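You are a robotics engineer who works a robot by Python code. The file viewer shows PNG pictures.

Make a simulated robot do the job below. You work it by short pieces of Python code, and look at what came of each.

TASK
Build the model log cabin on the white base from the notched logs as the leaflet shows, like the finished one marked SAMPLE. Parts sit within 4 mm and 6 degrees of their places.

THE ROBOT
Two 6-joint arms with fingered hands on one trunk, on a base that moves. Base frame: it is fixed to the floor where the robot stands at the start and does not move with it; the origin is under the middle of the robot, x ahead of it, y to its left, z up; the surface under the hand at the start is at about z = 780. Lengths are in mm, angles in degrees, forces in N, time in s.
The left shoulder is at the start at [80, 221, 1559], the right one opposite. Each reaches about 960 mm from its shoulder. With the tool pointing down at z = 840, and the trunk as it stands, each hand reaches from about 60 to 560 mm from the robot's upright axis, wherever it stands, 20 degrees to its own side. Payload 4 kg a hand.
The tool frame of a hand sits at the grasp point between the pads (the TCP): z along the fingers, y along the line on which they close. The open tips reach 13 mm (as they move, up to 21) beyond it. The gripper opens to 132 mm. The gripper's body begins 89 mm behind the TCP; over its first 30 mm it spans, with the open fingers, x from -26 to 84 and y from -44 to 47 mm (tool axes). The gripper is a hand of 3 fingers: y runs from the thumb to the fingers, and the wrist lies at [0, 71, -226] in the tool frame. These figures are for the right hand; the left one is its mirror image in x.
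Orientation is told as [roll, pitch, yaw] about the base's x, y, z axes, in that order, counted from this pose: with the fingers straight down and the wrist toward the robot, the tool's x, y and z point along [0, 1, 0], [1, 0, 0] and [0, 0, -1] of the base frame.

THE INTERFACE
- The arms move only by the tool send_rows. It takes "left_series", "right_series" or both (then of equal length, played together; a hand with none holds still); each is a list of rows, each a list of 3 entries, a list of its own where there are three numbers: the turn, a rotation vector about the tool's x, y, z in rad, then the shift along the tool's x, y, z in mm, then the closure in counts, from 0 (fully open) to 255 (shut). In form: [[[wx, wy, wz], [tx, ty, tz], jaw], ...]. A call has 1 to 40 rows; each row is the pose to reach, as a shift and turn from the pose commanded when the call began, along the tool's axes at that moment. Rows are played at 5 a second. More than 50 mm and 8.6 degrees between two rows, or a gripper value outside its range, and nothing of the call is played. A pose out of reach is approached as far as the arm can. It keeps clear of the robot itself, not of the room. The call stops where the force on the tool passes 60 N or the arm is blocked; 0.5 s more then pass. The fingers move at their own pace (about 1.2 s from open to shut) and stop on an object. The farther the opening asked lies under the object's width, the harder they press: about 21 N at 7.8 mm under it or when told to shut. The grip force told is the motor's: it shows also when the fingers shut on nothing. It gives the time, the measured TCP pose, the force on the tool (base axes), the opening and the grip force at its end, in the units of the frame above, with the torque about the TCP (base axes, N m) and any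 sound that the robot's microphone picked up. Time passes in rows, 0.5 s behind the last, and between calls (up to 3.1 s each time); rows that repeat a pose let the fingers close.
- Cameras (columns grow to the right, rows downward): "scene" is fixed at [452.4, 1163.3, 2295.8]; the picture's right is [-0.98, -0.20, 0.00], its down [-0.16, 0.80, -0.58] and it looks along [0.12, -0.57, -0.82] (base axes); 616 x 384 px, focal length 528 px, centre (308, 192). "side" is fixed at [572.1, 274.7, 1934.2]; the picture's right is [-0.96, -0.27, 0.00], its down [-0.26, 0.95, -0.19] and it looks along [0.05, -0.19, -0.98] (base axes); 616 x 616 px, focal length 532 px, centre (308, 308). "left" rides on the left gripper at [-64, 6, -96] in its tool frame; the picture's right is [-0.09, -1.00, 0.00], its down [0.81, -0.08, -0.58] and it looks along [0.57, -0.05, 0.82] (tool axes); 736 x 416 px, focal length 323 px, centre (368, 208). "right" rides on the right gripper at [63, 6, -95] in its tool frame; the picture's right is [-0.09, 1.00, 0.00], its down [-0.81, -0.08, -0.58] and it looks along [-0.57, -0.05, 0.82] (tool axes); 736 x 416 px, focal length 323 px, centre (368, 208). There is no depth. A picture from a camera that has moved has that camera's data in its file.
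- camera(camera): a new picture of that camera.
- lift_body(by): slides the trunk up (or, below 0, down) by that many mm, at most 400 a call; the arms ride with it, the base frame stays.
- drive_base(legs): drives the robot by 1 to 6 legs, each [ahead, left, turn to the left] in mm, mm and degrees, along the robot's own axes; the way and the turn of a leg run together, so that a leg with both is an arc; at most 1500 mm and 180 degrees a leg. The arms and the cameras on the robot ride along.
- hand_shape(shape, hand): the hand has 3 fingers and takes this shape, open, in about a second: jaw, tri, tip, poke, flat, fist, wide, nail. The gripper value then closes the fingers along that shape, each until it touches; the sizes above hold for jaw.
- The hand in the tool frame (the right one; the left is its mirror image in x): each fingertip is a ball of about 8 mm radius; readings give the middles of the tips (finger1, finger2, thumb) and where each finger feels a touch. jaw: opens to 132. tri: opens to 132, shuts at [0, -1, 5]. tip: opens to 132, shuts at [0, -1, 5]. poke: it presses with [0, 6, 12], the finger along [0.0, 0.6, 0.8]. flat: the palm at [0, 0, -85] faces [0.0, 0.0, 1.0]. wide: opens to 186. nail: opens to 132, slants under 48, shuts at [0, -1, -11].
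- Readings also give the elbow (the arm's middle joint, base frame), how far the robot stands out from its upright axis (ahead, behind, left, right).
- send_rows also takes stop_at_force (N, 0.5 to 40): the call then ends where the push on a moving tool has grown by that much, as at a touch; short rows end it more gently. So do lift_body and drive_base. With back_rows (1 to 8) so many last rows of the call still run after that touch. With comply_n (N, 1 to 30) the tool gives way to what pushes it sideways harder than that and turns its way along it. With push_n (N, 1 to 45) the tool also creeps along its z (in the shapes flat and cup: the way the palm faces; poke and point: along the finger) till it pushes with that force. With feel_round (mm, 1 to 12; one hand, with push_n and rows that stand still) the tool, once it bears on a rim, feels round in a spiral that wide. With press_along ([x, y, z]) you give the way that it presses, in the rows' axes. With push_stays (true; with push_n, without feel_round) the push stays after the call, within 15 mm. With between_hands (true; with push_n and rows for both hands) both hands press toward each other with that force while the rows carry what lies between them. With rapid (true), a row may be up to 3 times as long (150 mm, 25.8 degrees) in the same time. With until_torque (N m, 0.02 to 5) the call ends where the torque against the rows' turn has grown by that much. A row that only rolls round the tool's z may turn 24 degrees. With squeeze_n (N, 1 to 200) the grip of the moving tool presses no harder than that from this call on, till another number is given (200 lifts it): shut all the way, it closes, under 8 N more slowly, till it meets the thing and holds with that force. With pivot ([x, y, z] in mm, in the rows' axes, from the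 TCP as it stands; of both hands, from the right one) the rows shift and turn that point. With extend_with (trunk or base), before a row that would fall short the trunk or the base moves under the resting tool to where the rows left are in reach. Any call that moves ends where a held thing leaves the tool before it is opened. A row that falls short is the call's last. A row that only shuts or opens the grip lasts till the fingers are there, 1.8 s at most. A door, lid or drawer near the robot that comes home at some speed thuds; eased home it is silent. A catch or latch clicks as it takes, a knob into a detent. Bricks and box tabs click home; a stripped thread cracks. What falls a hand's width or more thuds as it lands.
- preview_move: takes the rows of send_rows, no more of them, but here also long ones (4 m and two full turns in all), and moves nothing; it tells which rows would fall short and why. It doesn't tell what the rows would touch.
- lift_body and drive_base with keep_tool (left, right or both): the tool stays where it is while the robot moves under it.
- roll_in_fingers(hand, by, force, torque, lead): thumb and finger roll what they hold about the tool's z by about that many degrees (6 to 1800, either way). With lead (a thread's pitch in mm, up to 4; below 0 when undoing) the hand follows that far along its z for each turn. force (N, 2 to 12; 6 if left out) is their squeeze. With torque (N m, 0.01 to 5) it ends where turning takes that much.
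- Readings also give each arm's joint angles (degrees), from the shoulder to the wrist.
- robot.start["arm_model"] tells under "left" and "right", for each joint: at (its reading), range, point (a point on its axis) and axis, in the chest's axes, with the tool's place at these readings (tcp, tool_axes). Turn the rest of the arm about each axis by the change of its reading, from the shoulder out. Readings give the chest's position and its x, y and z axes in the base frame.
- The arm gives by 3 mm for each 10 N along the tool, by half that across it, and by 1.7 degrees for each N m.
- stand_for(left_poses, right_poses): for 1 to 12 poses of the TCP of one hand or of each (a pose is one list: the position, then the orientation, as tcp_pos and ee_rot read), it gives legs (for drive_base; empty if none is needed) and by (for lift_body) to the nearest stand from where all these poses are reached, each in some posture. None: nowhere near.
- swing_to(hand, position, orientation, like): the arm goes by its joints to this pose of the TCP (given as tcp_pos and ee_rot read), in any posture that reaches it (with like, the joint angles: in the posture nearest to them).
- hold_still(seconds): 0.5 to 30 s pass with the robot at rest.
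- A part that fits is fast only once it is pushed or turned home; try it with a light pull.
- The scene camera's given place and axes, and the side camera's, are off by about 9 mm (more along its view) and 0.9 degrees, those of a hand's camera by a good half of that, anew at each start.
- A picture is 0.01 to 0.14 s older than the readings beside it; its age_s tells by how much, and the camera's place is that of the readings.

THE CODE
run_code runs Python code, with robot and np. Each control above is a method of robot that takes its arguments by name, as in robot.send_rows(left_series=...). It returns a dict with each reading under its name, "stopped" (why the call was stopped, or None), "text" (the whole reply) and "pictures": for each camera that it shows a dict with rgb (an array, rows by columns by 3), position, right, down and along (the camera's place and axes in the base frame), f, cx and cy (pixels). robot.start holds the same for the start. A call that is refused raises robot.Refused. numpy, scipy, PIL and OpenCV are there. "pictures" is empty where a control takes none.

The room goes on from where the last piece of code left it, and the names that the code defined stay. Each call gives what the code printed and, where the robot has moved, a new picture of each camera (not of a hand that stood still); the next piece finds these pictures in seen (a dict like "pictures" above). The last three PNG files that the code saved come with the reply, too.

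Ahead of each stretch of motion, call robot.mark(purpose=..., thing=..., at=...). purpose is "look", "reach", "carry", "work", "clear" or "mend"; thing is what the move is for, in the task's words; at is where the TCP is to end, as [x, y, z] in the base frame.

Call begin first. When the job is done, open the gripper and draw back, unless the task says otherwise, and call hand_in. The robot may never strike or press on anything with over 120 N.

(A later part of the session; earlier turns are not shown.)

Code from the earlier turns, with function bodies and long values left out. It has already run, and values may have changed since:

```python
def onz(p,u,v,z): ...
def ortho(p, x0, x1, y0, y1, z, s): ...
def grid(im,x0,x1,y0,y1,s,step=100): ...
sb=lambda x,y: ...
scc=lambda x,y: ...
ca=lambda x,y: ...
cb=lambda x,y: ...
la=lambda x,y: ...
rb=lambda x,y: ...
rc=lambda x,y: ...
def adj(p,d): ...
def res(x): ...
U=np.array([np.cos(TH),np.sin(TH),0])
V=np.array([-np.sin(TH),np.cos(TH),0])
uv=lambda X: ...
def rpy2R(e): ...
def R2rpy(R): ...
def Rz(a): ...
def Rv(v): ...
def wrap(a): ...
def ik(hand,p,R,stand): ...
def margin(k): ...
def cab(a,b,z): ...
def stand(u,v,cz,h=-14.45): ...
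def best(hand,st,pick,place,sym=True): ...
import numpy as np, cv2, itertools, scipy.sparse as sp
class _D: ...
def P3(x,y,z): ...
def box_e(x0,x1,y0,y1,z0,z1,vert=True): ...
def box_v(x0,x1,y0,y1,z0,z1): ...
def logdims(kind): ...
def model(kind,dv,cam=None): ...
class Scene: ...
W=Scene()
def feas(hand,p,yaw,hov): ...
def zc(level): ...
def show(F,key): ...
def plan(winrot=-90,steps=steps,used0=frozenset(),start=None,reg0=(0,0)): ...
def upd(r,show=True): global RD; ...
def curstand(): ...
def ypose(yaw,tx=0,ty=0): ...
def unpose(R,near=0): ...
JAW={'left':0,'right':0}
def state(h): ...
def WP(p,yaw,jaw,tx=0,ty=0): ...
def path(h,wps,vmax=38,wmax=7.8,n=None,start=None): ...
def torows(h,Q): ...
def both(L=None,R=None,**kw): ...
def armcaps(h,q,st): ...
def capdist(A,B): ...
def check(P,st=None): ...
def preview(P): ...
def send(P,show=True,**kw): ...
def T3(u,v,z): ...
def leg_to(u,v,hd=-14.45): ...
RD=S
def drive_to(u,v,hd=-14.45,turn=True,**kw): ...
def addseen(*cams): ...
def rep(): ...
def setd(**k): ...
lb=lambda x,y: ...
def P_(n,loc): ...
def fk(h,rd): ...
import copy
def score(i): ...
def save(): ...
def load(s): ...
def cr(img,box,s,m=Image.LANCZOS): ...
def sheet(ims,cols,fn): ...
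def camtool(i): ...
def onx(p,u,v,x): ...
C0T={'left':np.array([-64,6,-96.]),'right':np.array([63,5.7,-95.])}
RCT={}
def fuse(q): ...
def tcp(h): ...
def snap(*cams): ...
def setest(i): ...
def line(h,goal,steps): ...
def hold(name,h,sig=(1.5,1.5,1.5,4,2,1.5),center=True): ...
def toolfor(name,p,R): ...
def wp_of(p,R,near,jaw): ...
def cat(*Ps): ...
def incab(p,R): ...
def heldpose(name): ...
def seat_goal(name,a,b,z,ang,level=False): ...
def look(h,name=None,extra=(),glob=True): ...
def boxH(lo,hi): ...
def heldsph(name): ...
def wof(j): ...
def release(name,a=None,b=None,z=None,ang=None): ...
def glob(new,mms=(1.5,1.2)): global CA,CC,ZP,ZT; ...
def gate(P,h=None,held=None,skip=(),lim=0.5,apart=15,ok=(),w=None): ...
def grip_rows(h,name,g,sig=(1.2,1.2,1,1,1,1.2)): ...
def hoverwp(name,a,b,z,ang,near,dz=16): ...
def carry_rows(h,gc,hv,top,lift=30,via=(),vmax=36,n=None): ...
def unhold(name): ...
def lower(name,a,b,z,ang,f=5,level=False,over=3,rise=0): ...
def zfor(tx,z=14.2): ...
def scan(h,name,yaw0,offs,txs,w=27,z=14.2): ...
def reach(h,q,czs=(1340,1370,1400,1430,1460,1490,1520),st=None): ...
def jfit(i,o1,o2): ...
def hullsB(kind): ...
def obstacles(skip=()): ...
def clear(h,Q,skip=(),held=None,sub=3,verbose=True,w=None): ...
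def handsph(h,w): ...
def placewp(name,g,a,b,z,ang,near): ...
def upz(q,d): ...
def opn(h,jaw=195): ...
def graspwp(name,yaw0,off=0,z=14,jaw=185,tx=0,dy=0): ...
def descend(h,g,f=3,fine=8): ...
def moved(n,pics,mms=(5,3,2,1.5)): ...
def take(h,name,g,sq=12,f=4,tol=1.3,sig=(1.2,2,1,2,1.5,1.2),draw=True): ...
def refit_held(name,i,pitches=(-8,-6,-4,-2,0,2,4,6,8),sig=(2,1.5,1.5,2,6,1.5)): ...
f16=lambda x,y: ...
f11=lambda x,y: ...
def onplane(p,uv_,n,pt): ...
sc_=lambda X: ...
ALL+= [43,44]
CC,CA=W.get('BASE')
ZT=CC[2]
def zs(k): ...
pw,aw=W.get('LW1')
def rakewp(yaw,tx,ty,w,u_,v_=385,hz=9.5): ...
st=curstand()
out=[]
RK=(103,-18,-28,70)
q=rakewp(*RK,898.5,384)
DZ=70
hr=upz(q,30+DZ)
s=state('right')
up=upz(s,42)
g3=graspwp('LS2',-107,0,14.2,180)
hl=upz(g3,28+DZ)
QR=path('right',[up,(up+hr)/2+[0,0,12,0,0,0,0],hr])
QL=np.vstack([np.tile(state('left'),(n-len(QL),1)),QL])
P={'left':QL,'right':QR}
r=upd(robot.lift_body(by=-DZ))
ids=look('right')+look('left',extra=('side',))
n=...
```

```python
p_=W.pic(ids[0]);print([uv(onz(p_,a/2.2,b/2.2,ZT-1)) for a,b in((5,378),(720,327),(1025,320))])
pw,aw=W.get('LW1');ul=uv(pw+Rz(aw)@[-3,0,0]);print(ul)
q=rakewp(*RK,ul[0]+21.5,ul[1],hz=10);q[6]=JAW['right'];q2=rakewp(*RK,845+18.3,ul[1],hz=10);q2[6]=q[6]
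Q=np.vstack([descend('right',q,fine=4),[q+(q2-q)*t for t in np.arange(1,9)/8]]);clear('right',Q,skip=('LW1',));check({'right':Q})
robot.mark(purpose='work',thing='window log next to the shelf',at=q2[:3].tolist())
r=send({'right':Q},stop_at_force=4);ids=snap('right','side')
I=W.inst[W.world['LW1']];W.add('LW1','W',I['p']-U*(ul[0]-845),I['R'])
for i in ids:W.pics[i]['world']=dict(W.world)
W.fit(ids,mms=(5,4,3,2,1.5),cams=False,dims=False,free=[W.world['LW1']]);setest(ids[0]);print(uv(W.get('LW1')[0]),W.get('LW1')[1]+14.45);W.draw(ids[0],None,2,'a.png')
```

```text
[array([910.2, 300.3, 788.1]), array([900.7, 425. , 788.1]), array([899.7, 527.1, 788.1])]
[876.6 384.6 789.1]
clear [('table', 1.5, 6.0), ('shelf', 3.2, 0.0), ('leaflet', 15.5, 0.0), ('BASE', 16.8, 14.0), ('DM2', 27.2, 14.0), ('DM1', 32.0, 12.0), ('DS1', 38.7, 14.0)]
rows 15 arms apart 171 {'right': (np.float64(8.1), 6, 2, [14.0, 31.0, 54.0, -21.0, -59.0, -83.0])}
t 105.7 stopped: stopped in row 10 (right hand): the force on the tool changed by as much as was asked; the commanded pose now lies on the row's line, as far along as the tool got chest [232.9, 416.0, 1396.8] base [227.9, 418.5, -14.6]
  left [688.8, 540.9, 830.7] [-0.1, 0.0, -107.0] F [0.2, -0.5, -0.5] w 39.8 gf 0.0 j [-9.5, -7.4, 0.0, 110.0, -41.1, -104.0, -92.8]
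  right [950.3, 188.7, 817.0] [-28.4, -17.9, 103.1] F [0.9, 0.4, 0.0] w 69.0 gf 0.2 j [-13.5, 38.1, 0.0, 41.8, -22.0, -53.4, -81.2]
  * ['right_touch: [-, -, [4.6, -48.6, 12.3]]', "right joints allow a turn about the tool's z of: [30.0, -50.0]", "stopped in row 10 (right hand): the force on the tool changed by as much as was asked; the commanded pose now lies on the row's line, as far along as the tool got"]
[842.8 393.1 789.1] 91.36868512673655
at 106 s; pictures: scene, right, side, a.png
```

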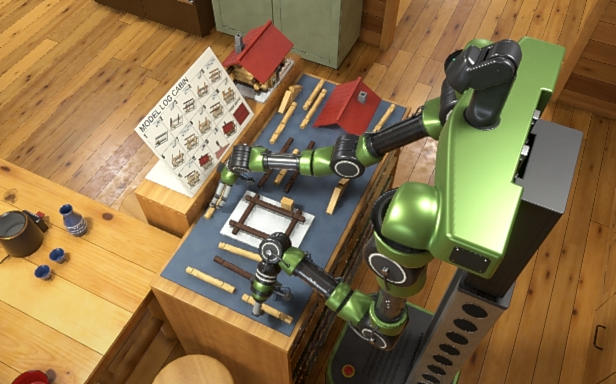

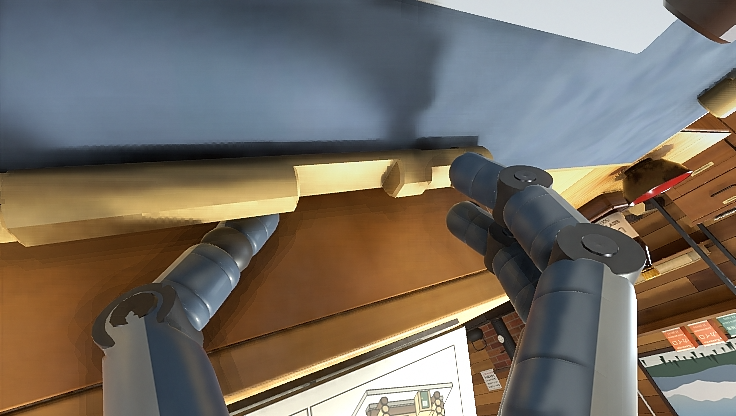

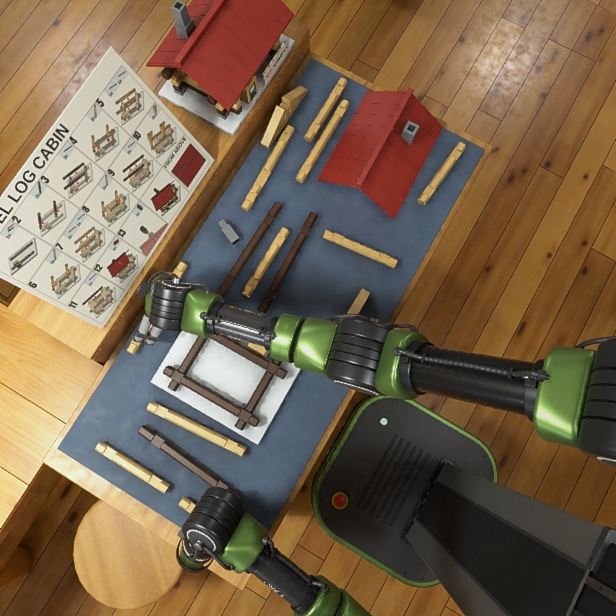

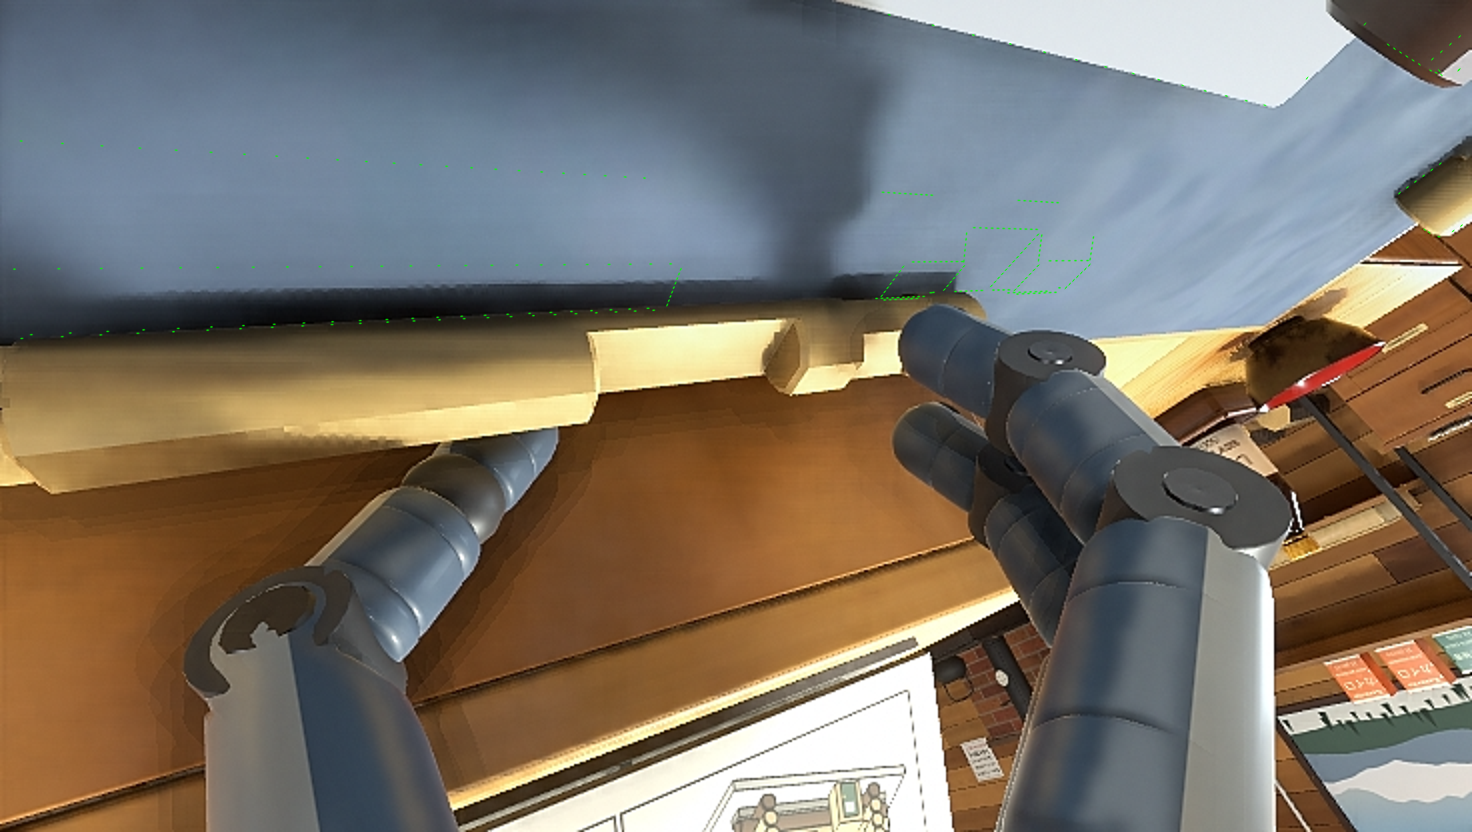

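```python
import inspect
from PIL import Image
Image.fromarray(W.pics[52]['rgb']).resize((1472,832),Image.LANCZOS).save('/tmp/a.png')
print(W.pics[52].keys())
print(W.inst[32]); print(W.inst[39])
print([m for m in dir(W) if not m.startswith('_')])
```

```text
dict_keys(['cam', 'rgb', 'R', 'o', 'f', 'cx', 'cy', 'e', 'world', 'm', 'hands', 'chest', 'cax', 'raw', 'im'])
{'name': 'LW1', 'kind': 'W', 'p': array([945.46335636, 156.58568885, 793.00000023]), 'R': array([[ 0.21340262, -0.97696434, -0.        ],
       [ 0.97696434,  0.21340262, -0.        ],
       [ 0.        , -0.        ,  1.        ]]), 'mode': 'table', 'hand': None, 'p0': array([945.13402584, 156.89066677, 793.00000012]), 'R0': array([[ 0.24456257, -0.96963351, -0.        ],
       [ 0.96963351,  0.24456257, -0.        ],
       [ 0.        , -0.        ,  1.        ]]), 'sig': None}
{'name': 'LW1', 'kind': 'W', 'p': array([914.25565101, 170.38568948, 793.00000024]), 'R': array([[ 0.22633367, -0.97404983, -0.        ],
       [ 0.97404983,  0.22633367, -0.        ],
       [ 0.        , -0.        ,  1.        ]]), 'mode': 'table', 'hand': None, 'p0': array([914.86299804, 164.47099613, 793.00000023]), 'R0': array([[ 0.21340262, -0.97696434, -0.        ],
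       [ 0.97696434,  0.21340262, -0.        ],
       [ 0.        , -0.        ,  1.        ]]), 'sig': None}
['add', 'addpic', 'cam', 'campose', 'capsules', 'dims', 'draw', 'dsig', 'dv', 'dv0', 'esig', 'fit', 'get', 'hulls', 'ik', 'inst', 'lin', 'match', 'pic', 'pics', 'pose', 'samples', 'sd', 'solve', 'tool', 'visible', 'world']
at 106 s; pictures: a.png
```

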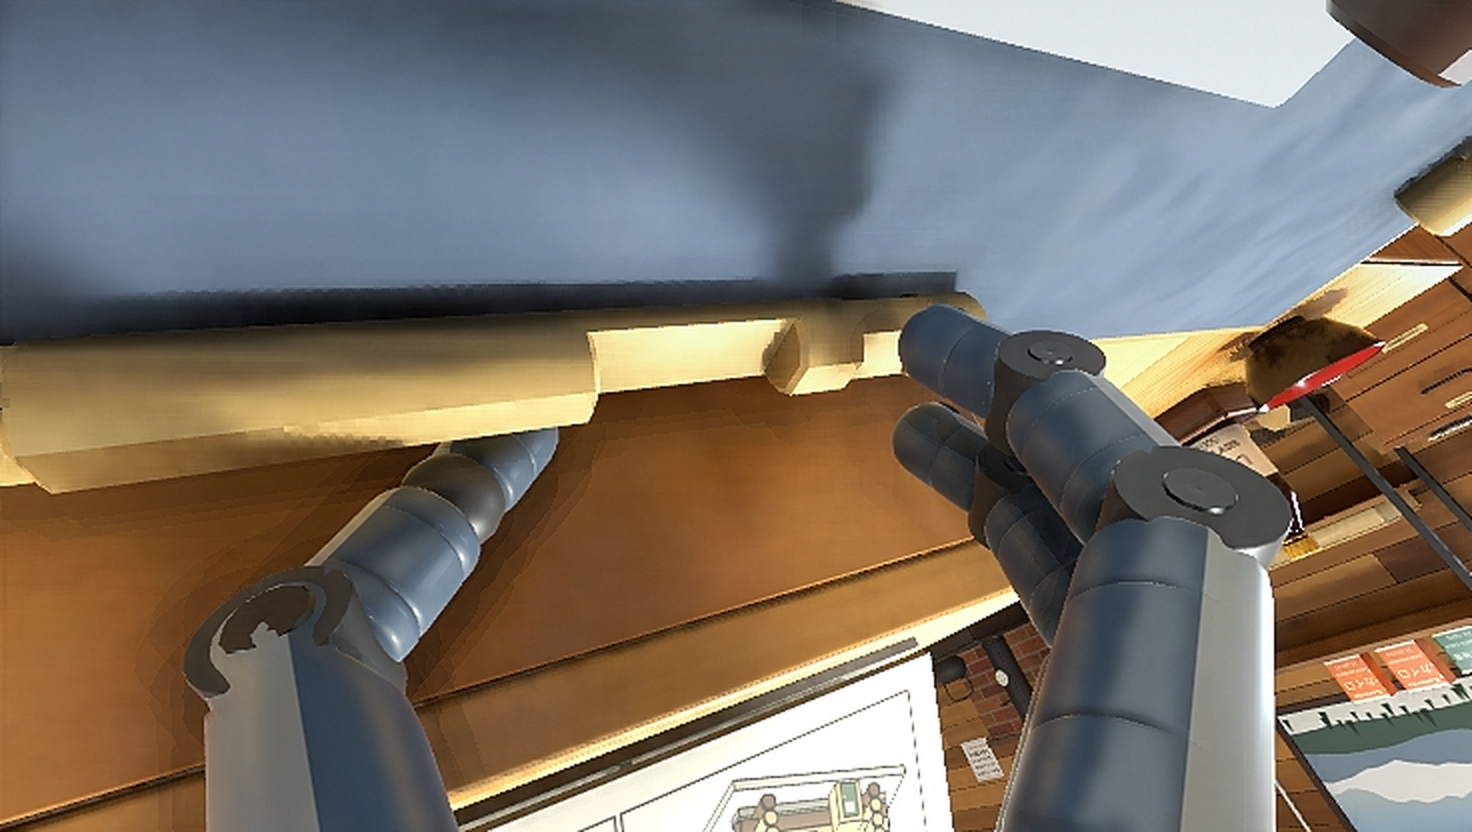

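```python
I=W.inst[39];I['p']=W.inst[32]['p'].copy()-2*U;I['R']=W.inst[32]['R'].copy();I['p0']=I['p'].copy();I['R0']=I['R'].copy()
for i in (52,53):W.pics[i]['world']['LW1']=39
W.world['LW1']=39
W.fit([52,53],mms=(5,3,2,1.5),cams=False,dims=False,free=[39])
p,a=W.get('LW1');print(uv(p),a+14.45, 'before',uv(W.inst[32]['p']))
W.draw(52,None,2,'a.png')
s=state('right');print(s)
pt,Rt=tcp('right');print('thumb',uv(pt+Rt@[0,-42.5,4.3]),ZT, 'touch',uv(pt+Rt@[4.6,-48.6,12.3]))
print({k:v for k,v in RD.items() if k.startswith('right') })
```

```text
[875.4 387.6 789.1] 92.32563597787991 before [876.5 387.6 793. ]
[950.05914711 188.01623971 816.97457271 103.13838626 -17.86186404 -28.37321038 120.        ]
thumb [893.1 385.3 800.3] 789.102787663478 touch [894.3 382.5 789.7]
{'right_tcp_pos': [950.3, 188.7, 817.0], 'right_ee_rot': [-28.4, -17.9, 103.1], 'right_wrist_force': [0.9, 0.4, 0.0], 'right_ft_torque': [0.01, 0.0, 0.03], 'right_grip_width': 69.0, 'right_gripper_force': 0.2, 'right_shape': 'jaw', 'right_fingertips': [[11.8, 42.4, 4.7], [-12.0, 42.3, 5.2], [-0.3, -43.8, 4.8]], 'right_touch': [None, None, [4.6, -48.6, 12.3]], 'right_joint angles': [-13.5, 38.1, 0.0, 41.8, -22.0, -53.4, -81.2], 'right_elbow': [515.2, 177.0, 1122.9], "right joints allow a turn about the tool's z of": [30.0, -50.0]}
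at 106 s; pictures: a.png
```

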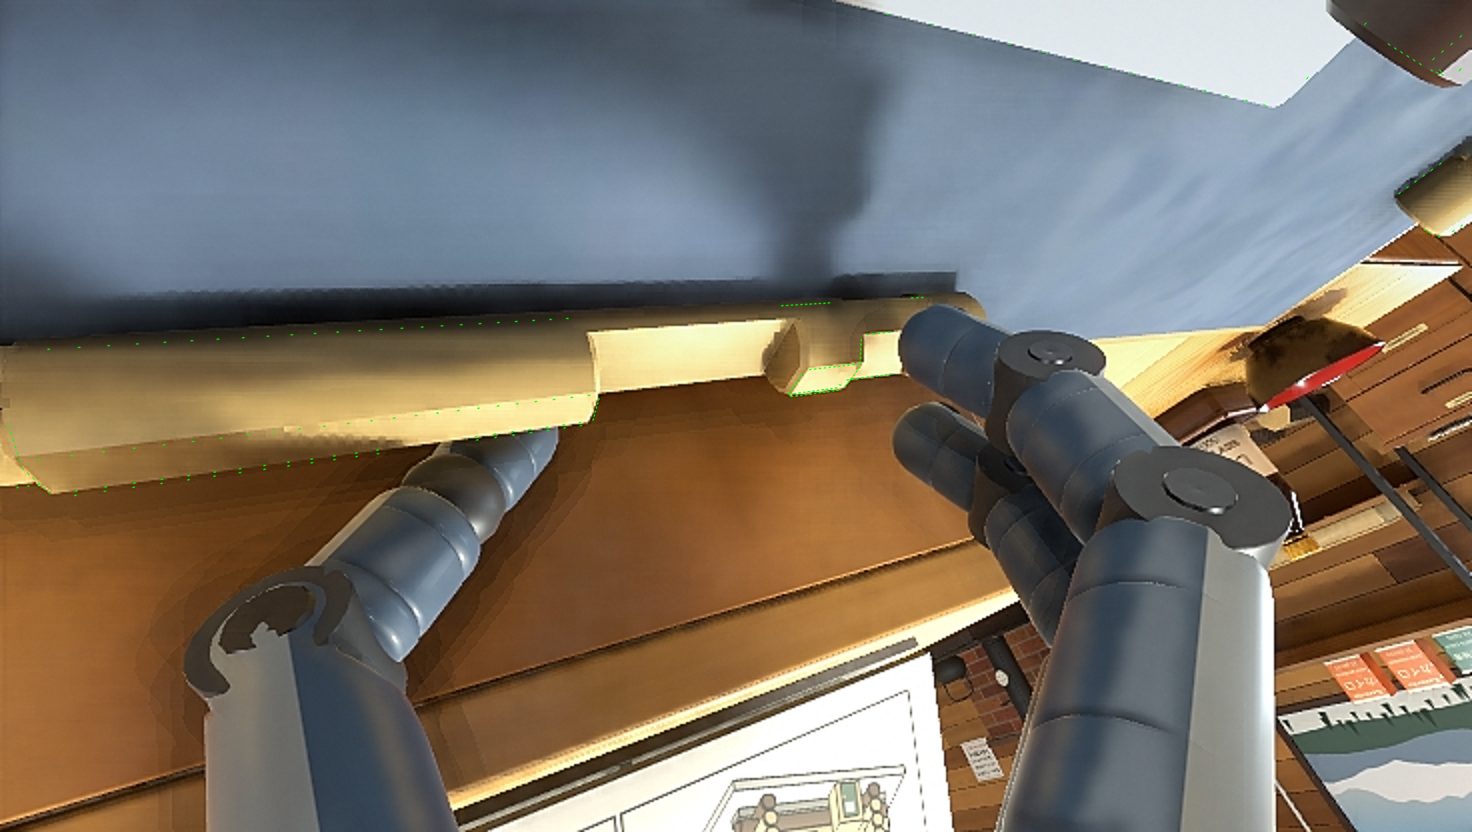

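```python
s=state('right');g=s.copy();g[:3]+=-29.5*U;g[2]+=2.3
Q=[]
for k in range(1,9):
    q=s.copy();q[:3]+=-29.5*U*[0,0.0,0.08,0.22,0.4,0.6,0.78,0.92,1][k];q[2]+=2.3;Q.append(q)
Q=np.array(Q);P={'right':Q}
clear('right',Q,skip=('LW1',))
robot.mark(purpose='work',thing='window log: draw it away from the shelf',at=[float(x) for x in g[:3]])
r=send(P,stop_at_force=6)
ids=look('right',extra=('side',))
moved('LW1',ids)
p,a=W.get('LW1');print(uv(p),a+14.45)
```

```text
clear [('table', 4.8, 0.0), ('shelf', 9.3, 0.0), ('BASE', 19.6, 7.0), ('leaflet', 28.3, 0.0), ('DM2', 28.7, 7.0), ('DM1', 34.4, 4.7)]
t 108.2 stopped: None chest [232.8, 416.0, 1396.8] base [228.0, 418.5, -14.6]
  left [689.1, 540.9, 830.7] [-0.1, -0.1, -107.0] F [-0.1, 0.4, 0.2] w 39.8 gf 0.1 j [-9.5, -7.3, 0.0, 110.0, -41.1, -104.0, -92.8]
  right [921.6, 195.1, 816.9] [-28.3, -17.9, 103.1] F [0.7, -0.6, -0.5] w 69.0 gf 0.1 j [-14.1, 30.7, 0.0, 55.0, -20.9, -59.1, -83.0]
  * ["right joints allow a turn about the tool's z of: [60.0, -60.0]"]
pic [54, 55] e [-0.28 -1.01  0.18  0.14 -0.08  0.02]
LW1 moved [ 1.2 -0.1 -0. ] 2.6
[876.6 387.5 789.1] 94.8847717071406
at 108 s; pictures: scene, right, side
```

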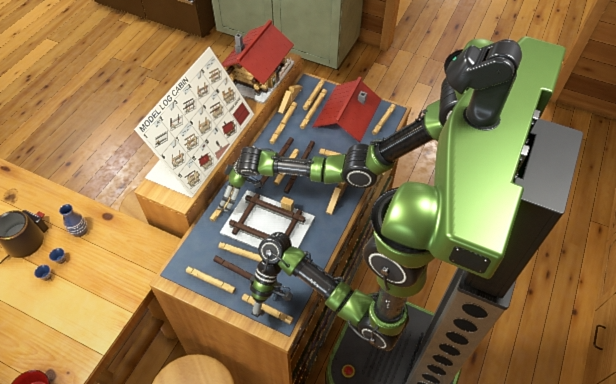

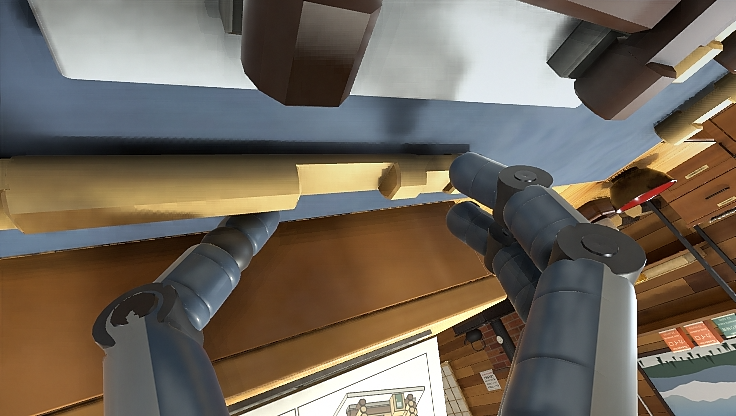

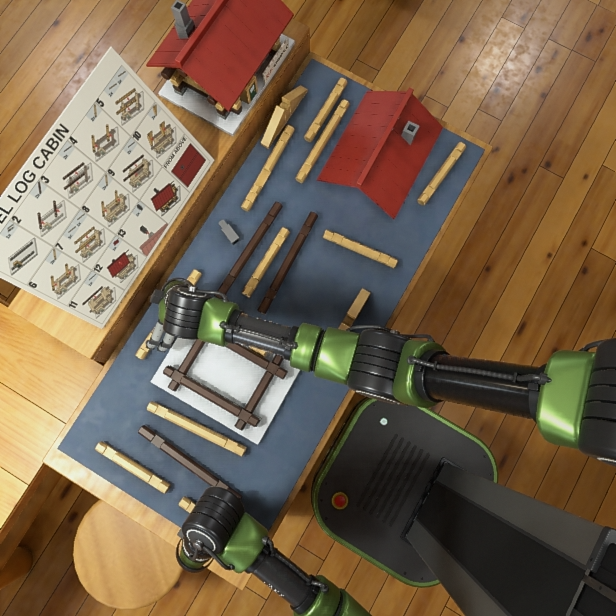

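```python
k=W.world['LW1'];I=W.inst[k];I['p']=W.inst[39]['p'].copy()-29*U;I['R']=W.inst[39]['R'].copy();I['p0']=I['p'].copy();I['R0']=I['R'].copy()
W.fit(ids,mms=(5,3,2,1.5),cams=False,dims=False,free=[k]);setest(ids[0])
p,a=W.get('LW1');print(uv(p),a+14.45,W.pics[ids[0]]['e'].round(2))
W.draw(ids[0],None,2,'a.png')
scan('right','LW1',165,[-8,-4,0,3,6],[-8,-5,0,5])
```

```text
[845.4 385.9 789.1] 88.30133826196857 [-0.63 -2.16  0.56  0.13 -0.08  0.07]
LW1 off -8 tx -8 [('shelf', -2.5), ('table', 0.6), ('leaflet', 11.3), ('BASE', 11.8)]
LW1 off -8 tx -5 [('shelf', 0.0), ('table', 0.9), ('BASE', 9.7), ('leaflet', 13.7)]
LW1 off -8 tx 0 [('table', 1.3), ('shelf', 4.5), ('BASE', 6.2), ('DM1', 12.7)]
LW1 off -8 tx 5 [('table', 0.9), ('BASE', 4.4), ('DM1', 9.1), ('shelf', 9.2)]
LW1 off -4 tx -8 [('shelf', -2.6), ('table', 0.6), ('leaflet', 11.2), ('BASE', 11.9)]
LW1 off -4 tx -5 [('shelf', -0.1), ('table', 0.9), ('BASE', 9.9), ('leaflet', 13.6)]
LW1 off -4 tx 0 [('table', 1.3), ('shelf', 4.3), ('BASE', 6.3), ('DM1', 12.8)]
LW1 off -4 tx 5 [('table', 0.9), ('BASE', 4.5), ('DM1', 9.0), ('shelf', 9.1)]
LW1 off 0 tx -8 [('shelf', -2.8), ('table', 0.6), ('leaflet', 11.1), ('BASE', 12.0)]
LW1 off 0 tx -5 [('shelf', -0.2), ('table', 0.9), ('BASE', 10.0), ('leaflet', 13.5)]
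LW1 off 0 tx 0 [('table', 1.3), ('shelf', 4.2), ('BASE', 6.5), ('DM1', 13.0)]
LW1 off 0 tx 5 [('table', 0.9), ('BASE', 4.6), ('shelf', 9.0), ('DM1', 9.1)]
LW1 off 3 tx -8 [('shelf', -2.9), ('table', 0.6), ('leaflet', 11.0), ('BASE', 12.1)]
LW1 off 3 tx -5 [('shelf', -0.3), ('table', 0.9), ('BASE', 10.1), ('leaflet', 13.4)]
LW1 off 3 tx 0 [('table', 1.3), ('shelf', 4.1), ('BASE', 6.6), ('DM1', 13.2)]
LW1 off 3 tx 5 [('table', 0.9), ('BASE', 4.7), ('shelf', 8.9), ('DM1', 9.2)]
LW1 off 6 tx -8 [('shelf', -2.9), ('table', 0.6), ('leaflet', 10.9), ('BASE', 12.2)]
LW1 off 6 tx -5 [('shelf', -0.4), ('table', 0.9), ('BASE', 10.3), ('leaflet', 13.3)]
LW1 off 6 tx 0 [('table', 1.3), ('shelf', 4.0), ('BASE', 6.7), ('DM1', 13.3)]
LW1 off 6 tx 5 [('table', 0.9), ('BASE', 4.7), ('shelf', 8.8), ('DM1', 9.3)]
at 108 s; pictures: a.png
```

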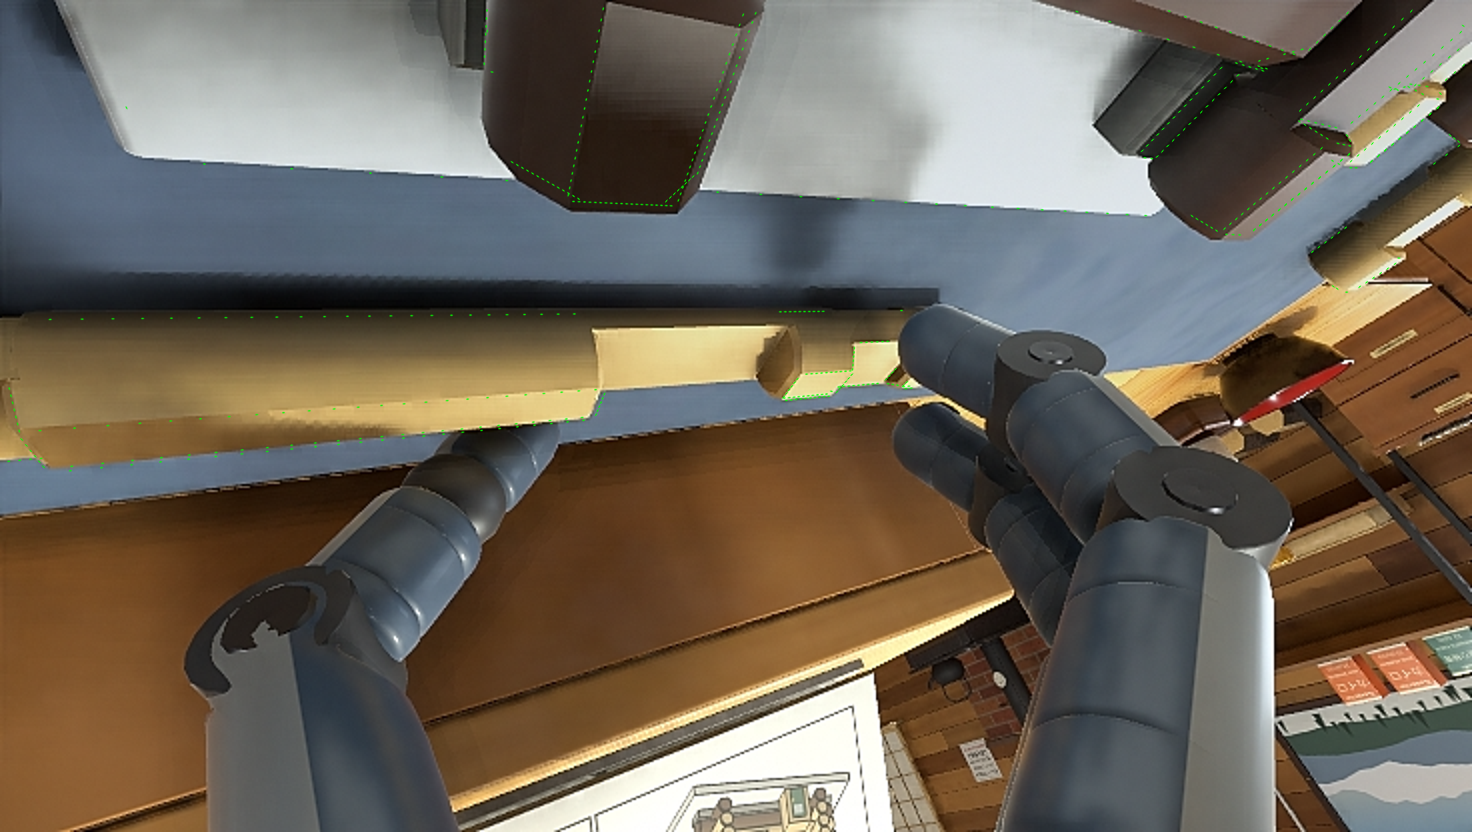

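```python
g=graspwp('LW1',165,-1,zfor(1.5,14.3),199,1.5);print(g, uv(g[:3]))
reach('right',g)
s=state('right');up=upz(s,24);up[:3]+=1.5*U
hv=upz(g,26)
mid=(up+hv)/2;mid[2]=hv[2]+16;mid[:3]-=6*U
Q=path('right',[up,mid,hv],vmax=25);print(len(Q));print(Q.round(1))
P={'right':Q};gate(P,ok=('LW1',));preview(P)
```

```text
[914.56565748 161.85849034 803.83312229 163.85133826   1.5          0.         199.        ] [845.2 385.  803.8]
1340:12(0.92,-53,-160) 1370:14(0.94,-47,-158) 1400:12(0.97,-41,-155) 1430:3(0.99,-33,-151) 1460:-7(1.01,-23,-141) 1490:-17(1.04,-21,-139) 1520:-27(1.06,-20,-136)
11
[[921.5 192.9 830.4 103.2 -18.  -28.5 120. ]
 [920.5 190.7 844.  106.7 -16.9 -26.8 124.6]
 [917.7 187.8 845.  113.4 -14.7 -23.7 133.4]
 [915.3 184.8 845.5 120.2 -12.5 -20.5 142.1]
 [913.4 181.9 845.7 126.9 -10.4 -17.4 150.9]
 [912.5 178.7 845.8 133.6  -8.2 -14.2 159.6]
 [912.5 175.2 844.8 140.3  -6.1 -11.  168.4]
 [912.7 171.6 842.  147.   -3.9  -7.9 177.1]
 [913.1 167.8 837.8 153.8  -1.7  -4.7 185.9]
 [914.  163.9 832.6 160.5   0.4  -1.6 194.6]
 [914.6 161.9 829.8 163.9   1.5   0.  199. ]]
rows 11 arms apart 168 {'right': (np.float64(14.3), 10, 9, [15.0, 36.0, 50.0, -15.0, -47.0, -158.0])}
clear [('LW1', 5.9, 0.0), ('shelf', 14.5, 10.0), ('table', 15.9, 0.0), ('DM1', 18.5, 8.7), ('leaflet', 18.8, 10.0), ('BASE', 23.7, 10.0), ('DM2', 35.8, 0.0)]
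every row is in reach
right fingertips at the last pose, as now bent (base frame): [[871.0, 164.0, 824.0], [878.0, 187.0, 824.0], [957.0, 152.0, 827.0]]
at 108 s; pictures: scene, side
```

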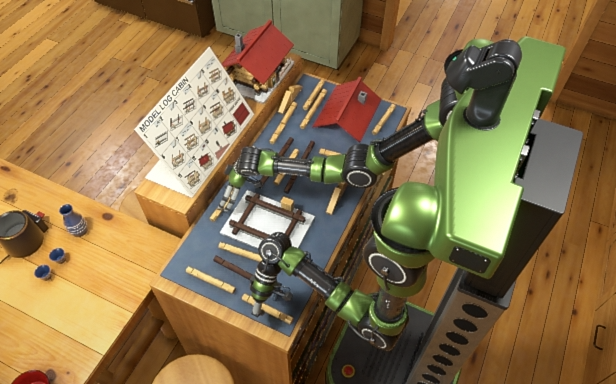

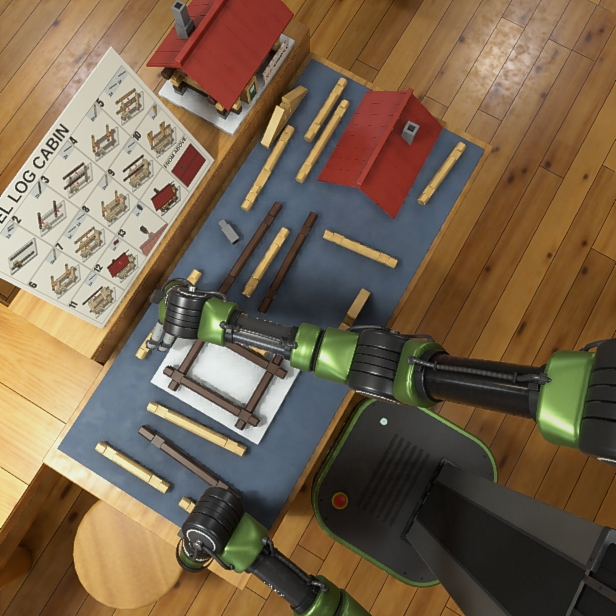

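```python
robot.mark(purpose='reach',thing='window log (cut up)',at=[float(x) for x in g[:3]])
r=send(P)
ids=look('right',extra=('side',))
moved('LW1',ids,mms=(2.5,1.5,1.2))
p,a=W.get('LW1');print(uv(p),a+14.45)
g=graspwp('LW1',165,-1,zfor(1.5,14.3),199,1.5);print((g-state('right')).round(1))
W.draw(ids[0],None,2,'a.png')
```

```text
t 111.1 stopped: None chest [232.8, 416.0, 1396.8] base [228.0, 418.5, -14.6]
  left [689.0, 540.9, 830.7] [-0.1, -0.1, -107.0] F [0.7, 0.0, 0.5] w 39.8 gf 0.0 j [-9.5, -7.4, 0.0, 110.0, -41.1, -104.0, -92.8]
  right [915.2, 162.1, 831.4] [0.1, 1.2, 163.7] F [-0.2, -0.5, 0.4] w 28.9 gf 0.0 j [-14.9, 35.8, 0.0, 50.6, -14.8, -47.2, -157.4]
  * ["right joints allow a turn about the tool's z of: [50.0, -10.0]"]
pic [56, 57] e [-0.01 -0.33 -0.54 -0.14 -0.06  0.01]
LW1 moved [-1.1  0.2 -0. ] -0.1
[844.3 386.2 789.1] 88.23814611643208
[ -1.1  -0.3 -26.8   0.1   0.2  -0.2   0. ]
at 111 s; pictures: scene, right, side, a.png
```

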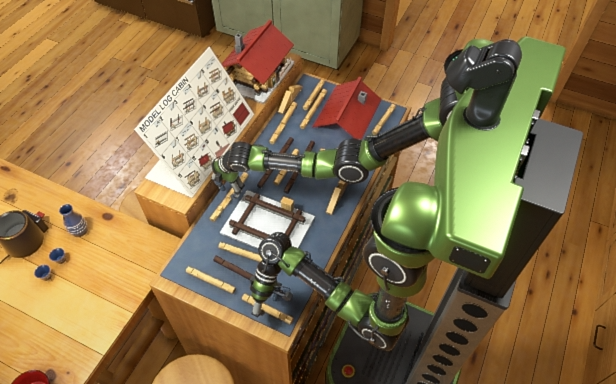

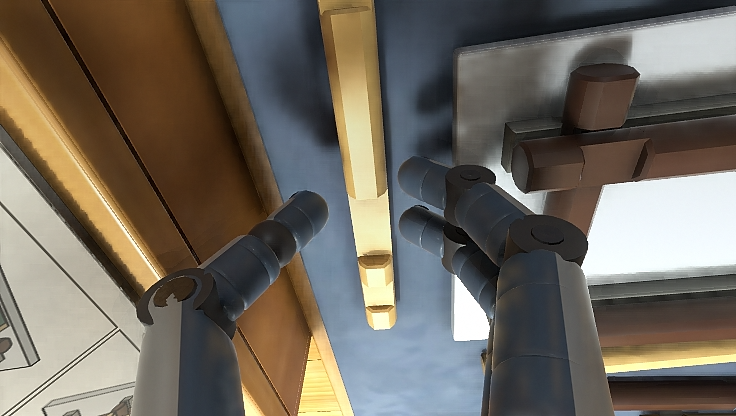

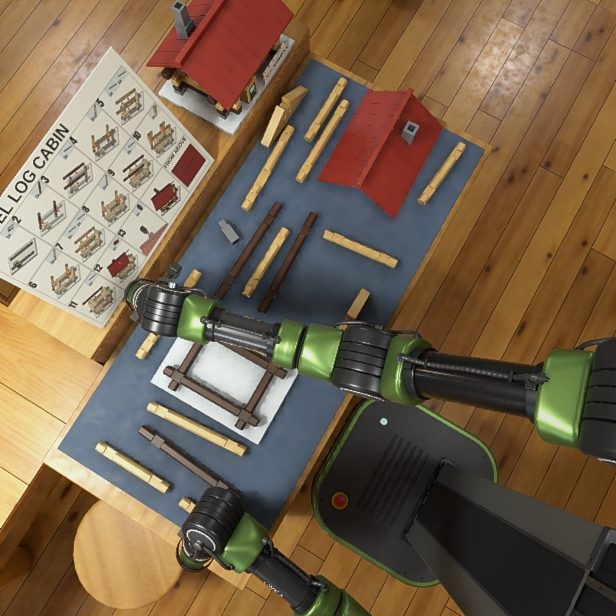

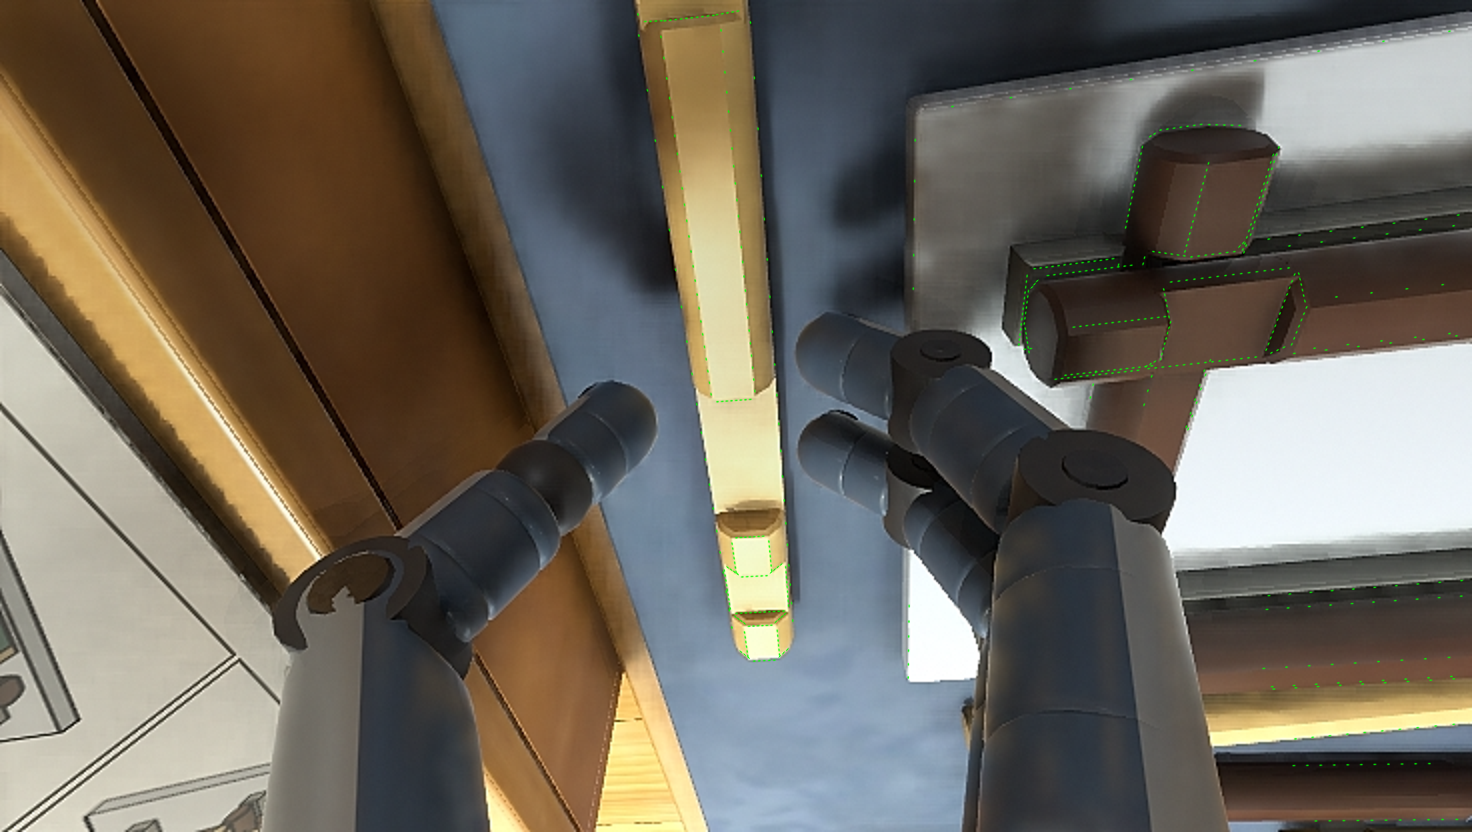

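```python
ids=take('right','LW1',g)
```

```text
clear [('table', 1.2, 8.0), ('LW1', 4.1, 8.0), ('BASE', 4.6, 8.0), ('shelf', 6.1, 4.0), ('DM1', 10.2, 8.0), ('leaflet', 16.1, 2.0), ('DS1', 32.9, 8.0)]
shift [ -1.1  -0.3 -26.8   0.1   0.2  -0.2]
t 113.2 stopped: None chest [232.8, 416.1, 1396.8] base [228.0, 418.5, -14.6]
  left [688.9, 541.0, 830.7] [-0.1, -0.1, -107.0] F [-1.4, 0.4, -0.5] w 39.8 gf 0.0 j [-9.5, -7.4, 0.0, 110.0, -41.1, -104.0, -92.8]
  right [912.6, 163.2, 801.8] [0.0, 1.4, 164.1] F [-0.2, 0.6, 0.3] w 28.5 gf 0.1 j [-14.9, 36.7, 0.0, 44.3, -15.9, -41.7, -155.9]
  * ["right joints allow a turn about the tool's z of: [40.0, -10.0]"]
pic [58] e [-0.04  0.42 -0.21  0.1  -0.02  0.05]
left to go [ 0.7 -1.5  1.1 -0.4  0.1  0.2]
t 114.4 stopped: None chest [233.1, 416.0, 1396.7] base [228.0, 418.5, -14.6]
  left [689.1, 540.9, 830.6] [-0.1, -0.1, -107.0] F [0.0, 0.2, -0.8] w 39.8 gf 0.1 j [-9.5, -7.3, 0.0, 110.0, -41.1, -104.0, -92.8]
  right [913.5, 165.2, 803.6] [-0.1, 1.4, 164.1] F [0.4, 0.5, 0.5] w 17.6 gf 12.1 j [-14.9, 36.8, 0.0, 44.2, -15.9, -41.6, -155.9]
  * ['left_mean force: [-0.08, 0.11, 0.03]', 'right_mean force: [-0.08, 0.05, 0.46]', 'right_touch: [[10.7, 12.6, 4.8], [-12.2, 11.9, 5.4], [-0.6, -8.0, 4.4]]', "right joints allow a turn about the tool's z of: [40.0, -10.0]"]
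pic [59] e [-0.3  -0.1  -1.43  0.02 -0.02  0.02]
LW1 in hand [ 0.55  0.47 14.05] cabin [170.89 -46.44 -11.29  86.77   0.58  -1.02]
at 114 s; pictures: scene, right, side, a.png
```

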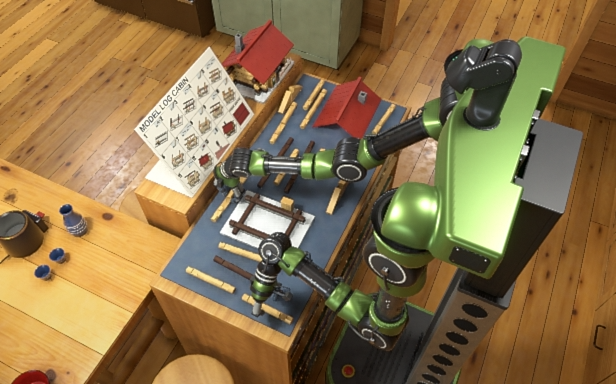

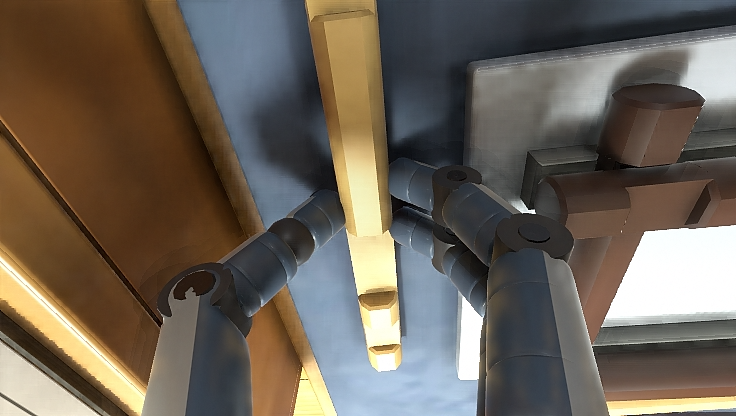

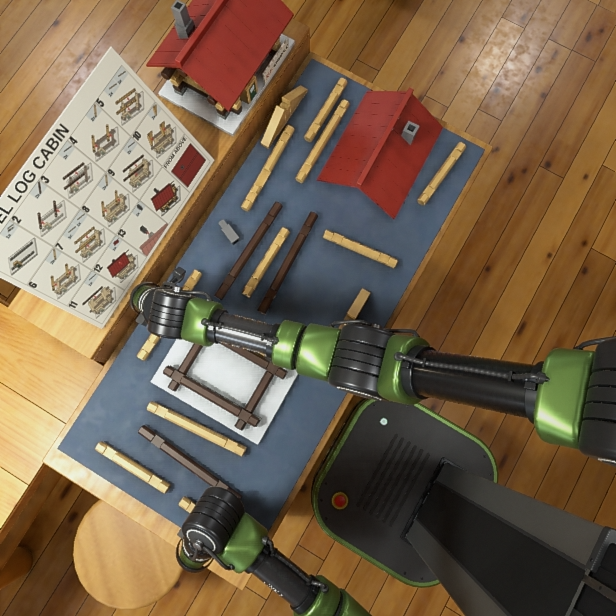

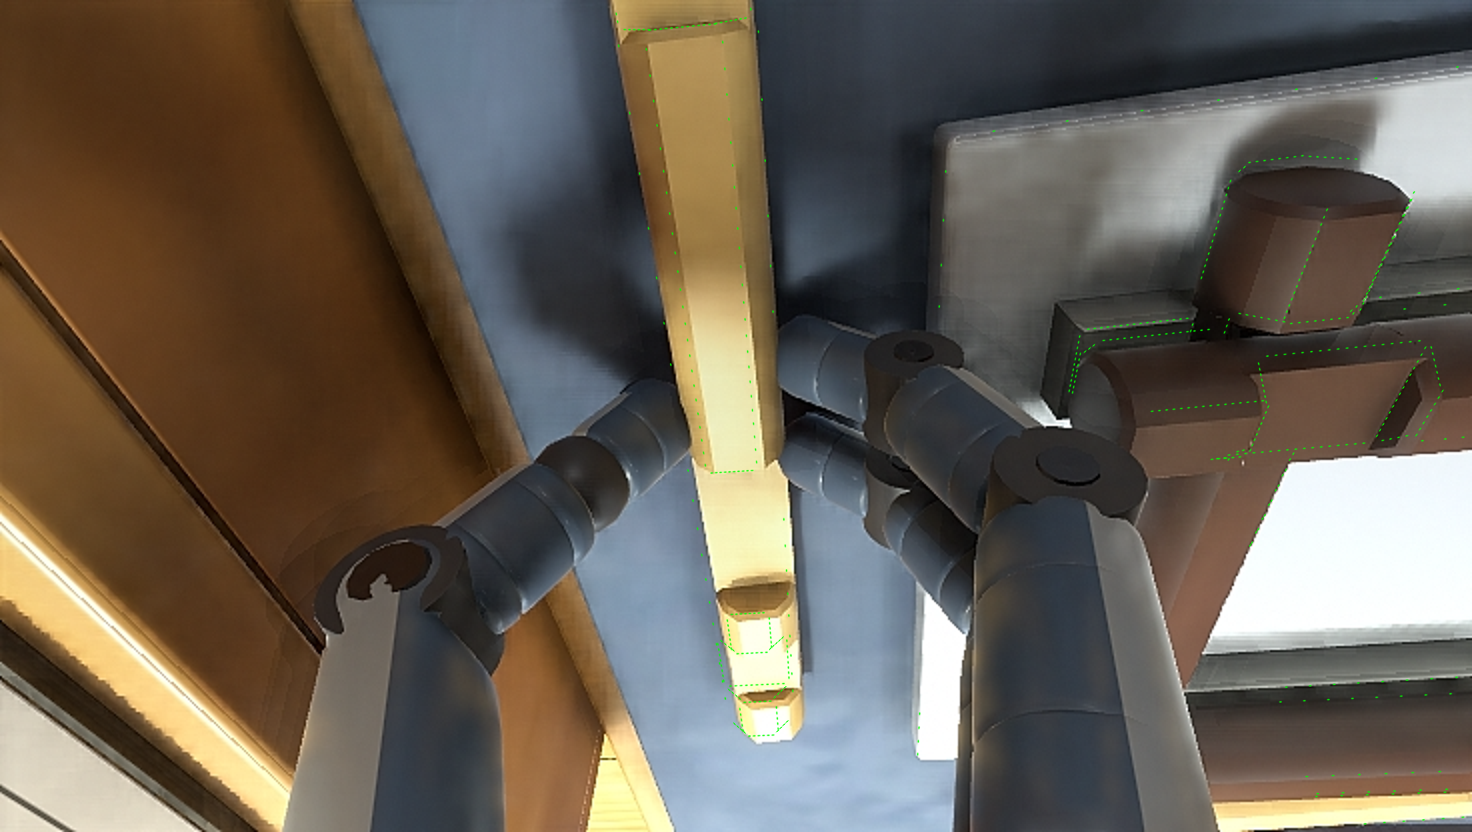

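```python
q=W.pics[59];print(q['raw'][0],q['hands']['right']['p'],q['o']-q['R']@RCT['right'].T@C0T['right'],RD['right_tcp_pos'])
q=W.pics[58];print(q['raw'][0],q['hands']['right']['p'],q['o']-q['R']@RCT['right'].T@C0T['right'])
def score(i,k=None,mm=1.2):
    q=W.pics[i];W.match(i,mm);r_=W.lin(q)[0];w_=q['m']['W']*np.exp(-(r_/0.8)**2)
    return w_.sum() if k is None else w_[q['m']['K']==k].sum()
def refit(i,name=None,starts=None,verbose=True):
    q=W.pics[i];k=W.world[name] if name else None;I0=copy.deepcopy(W.inst[k]) if name else None;best=None
    starts=starts or [(0,0,0),(2,0,0),(-2,0,0),(0,2,0),(0,-2,0),(0,0,2),(0,0,-2)]
    for s_ in starts:
        q['e'][:]=0;q['e'][:3]=s_
        if name:W.inst[k]=copy.deepcopy(I0);W.inst[k]['p']=I0['p0'].copy();W.inst[k]['R']=I0['R0'].copy()
        W.fit([i],mms=(2.5,1.5,1.2),cams=False,dims=False,free=[k] if name else []);sc=score(i)
        if verbose:print(s_,round(sc),q['e'][:3].round(1),end='; ')
        if best is None or sc>best[0]:best=(sc,q['e'].copy(),copy.deepcopy(W.inst[k]) if name else None)
    q['e']=best[1]
    if name:W.inst[k]=best[2]
    W.match(i,1.2);setest(i);print('\nbest e',q['e'].round(2))
    if name:I=W.inst[k];print(name,'in hand',I['p'].round(2),'cabin',incab(*heldpose(name)) if I['mode']=='held' else '')
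ids=snap('right');refit(ids[0],'LW1');W.draw(ids[0],None,2,'a.png')
```

```text
[913.5 165.2 803.6] [913.35115656 165.19770653 803.30036455] [913.35115656 165.19770653 803.30036455] [913.5, 165.2, 803.6]
[912.6 163.2 801.8] [912.88499357 163.39343932 802.9125682 ] [912.88499357 163.39343932 802.9125682 ]
(0, 0, 0) 94 [-0.2 -0.1 -1.4]; (2, 0, 0) 104 [ 0.1  1.9 -1.6]; (-2, 0, 0) 70 [-2.1  0.1 -1.2]; (0, 2, 0) 76 [0.6 1.  1.1]; (0, -2, 0) 96 [-0.5 -0.8 -1.4]; (0, 0, 2) 90 [ 0.2 -0.7  2.3]; (0, 0, -2) 95 [-0.6 -0.8 -1.6]; 
best e [ 0.06  1.88 -1.55 -0.09 -0.05  0.01]
LW1 in hand [ 0.57  0.44 14.02] cabin [170.83 -44.47 -11.38  86.75   0.72  -1.12]
at 114 s; pictures: a.png
```

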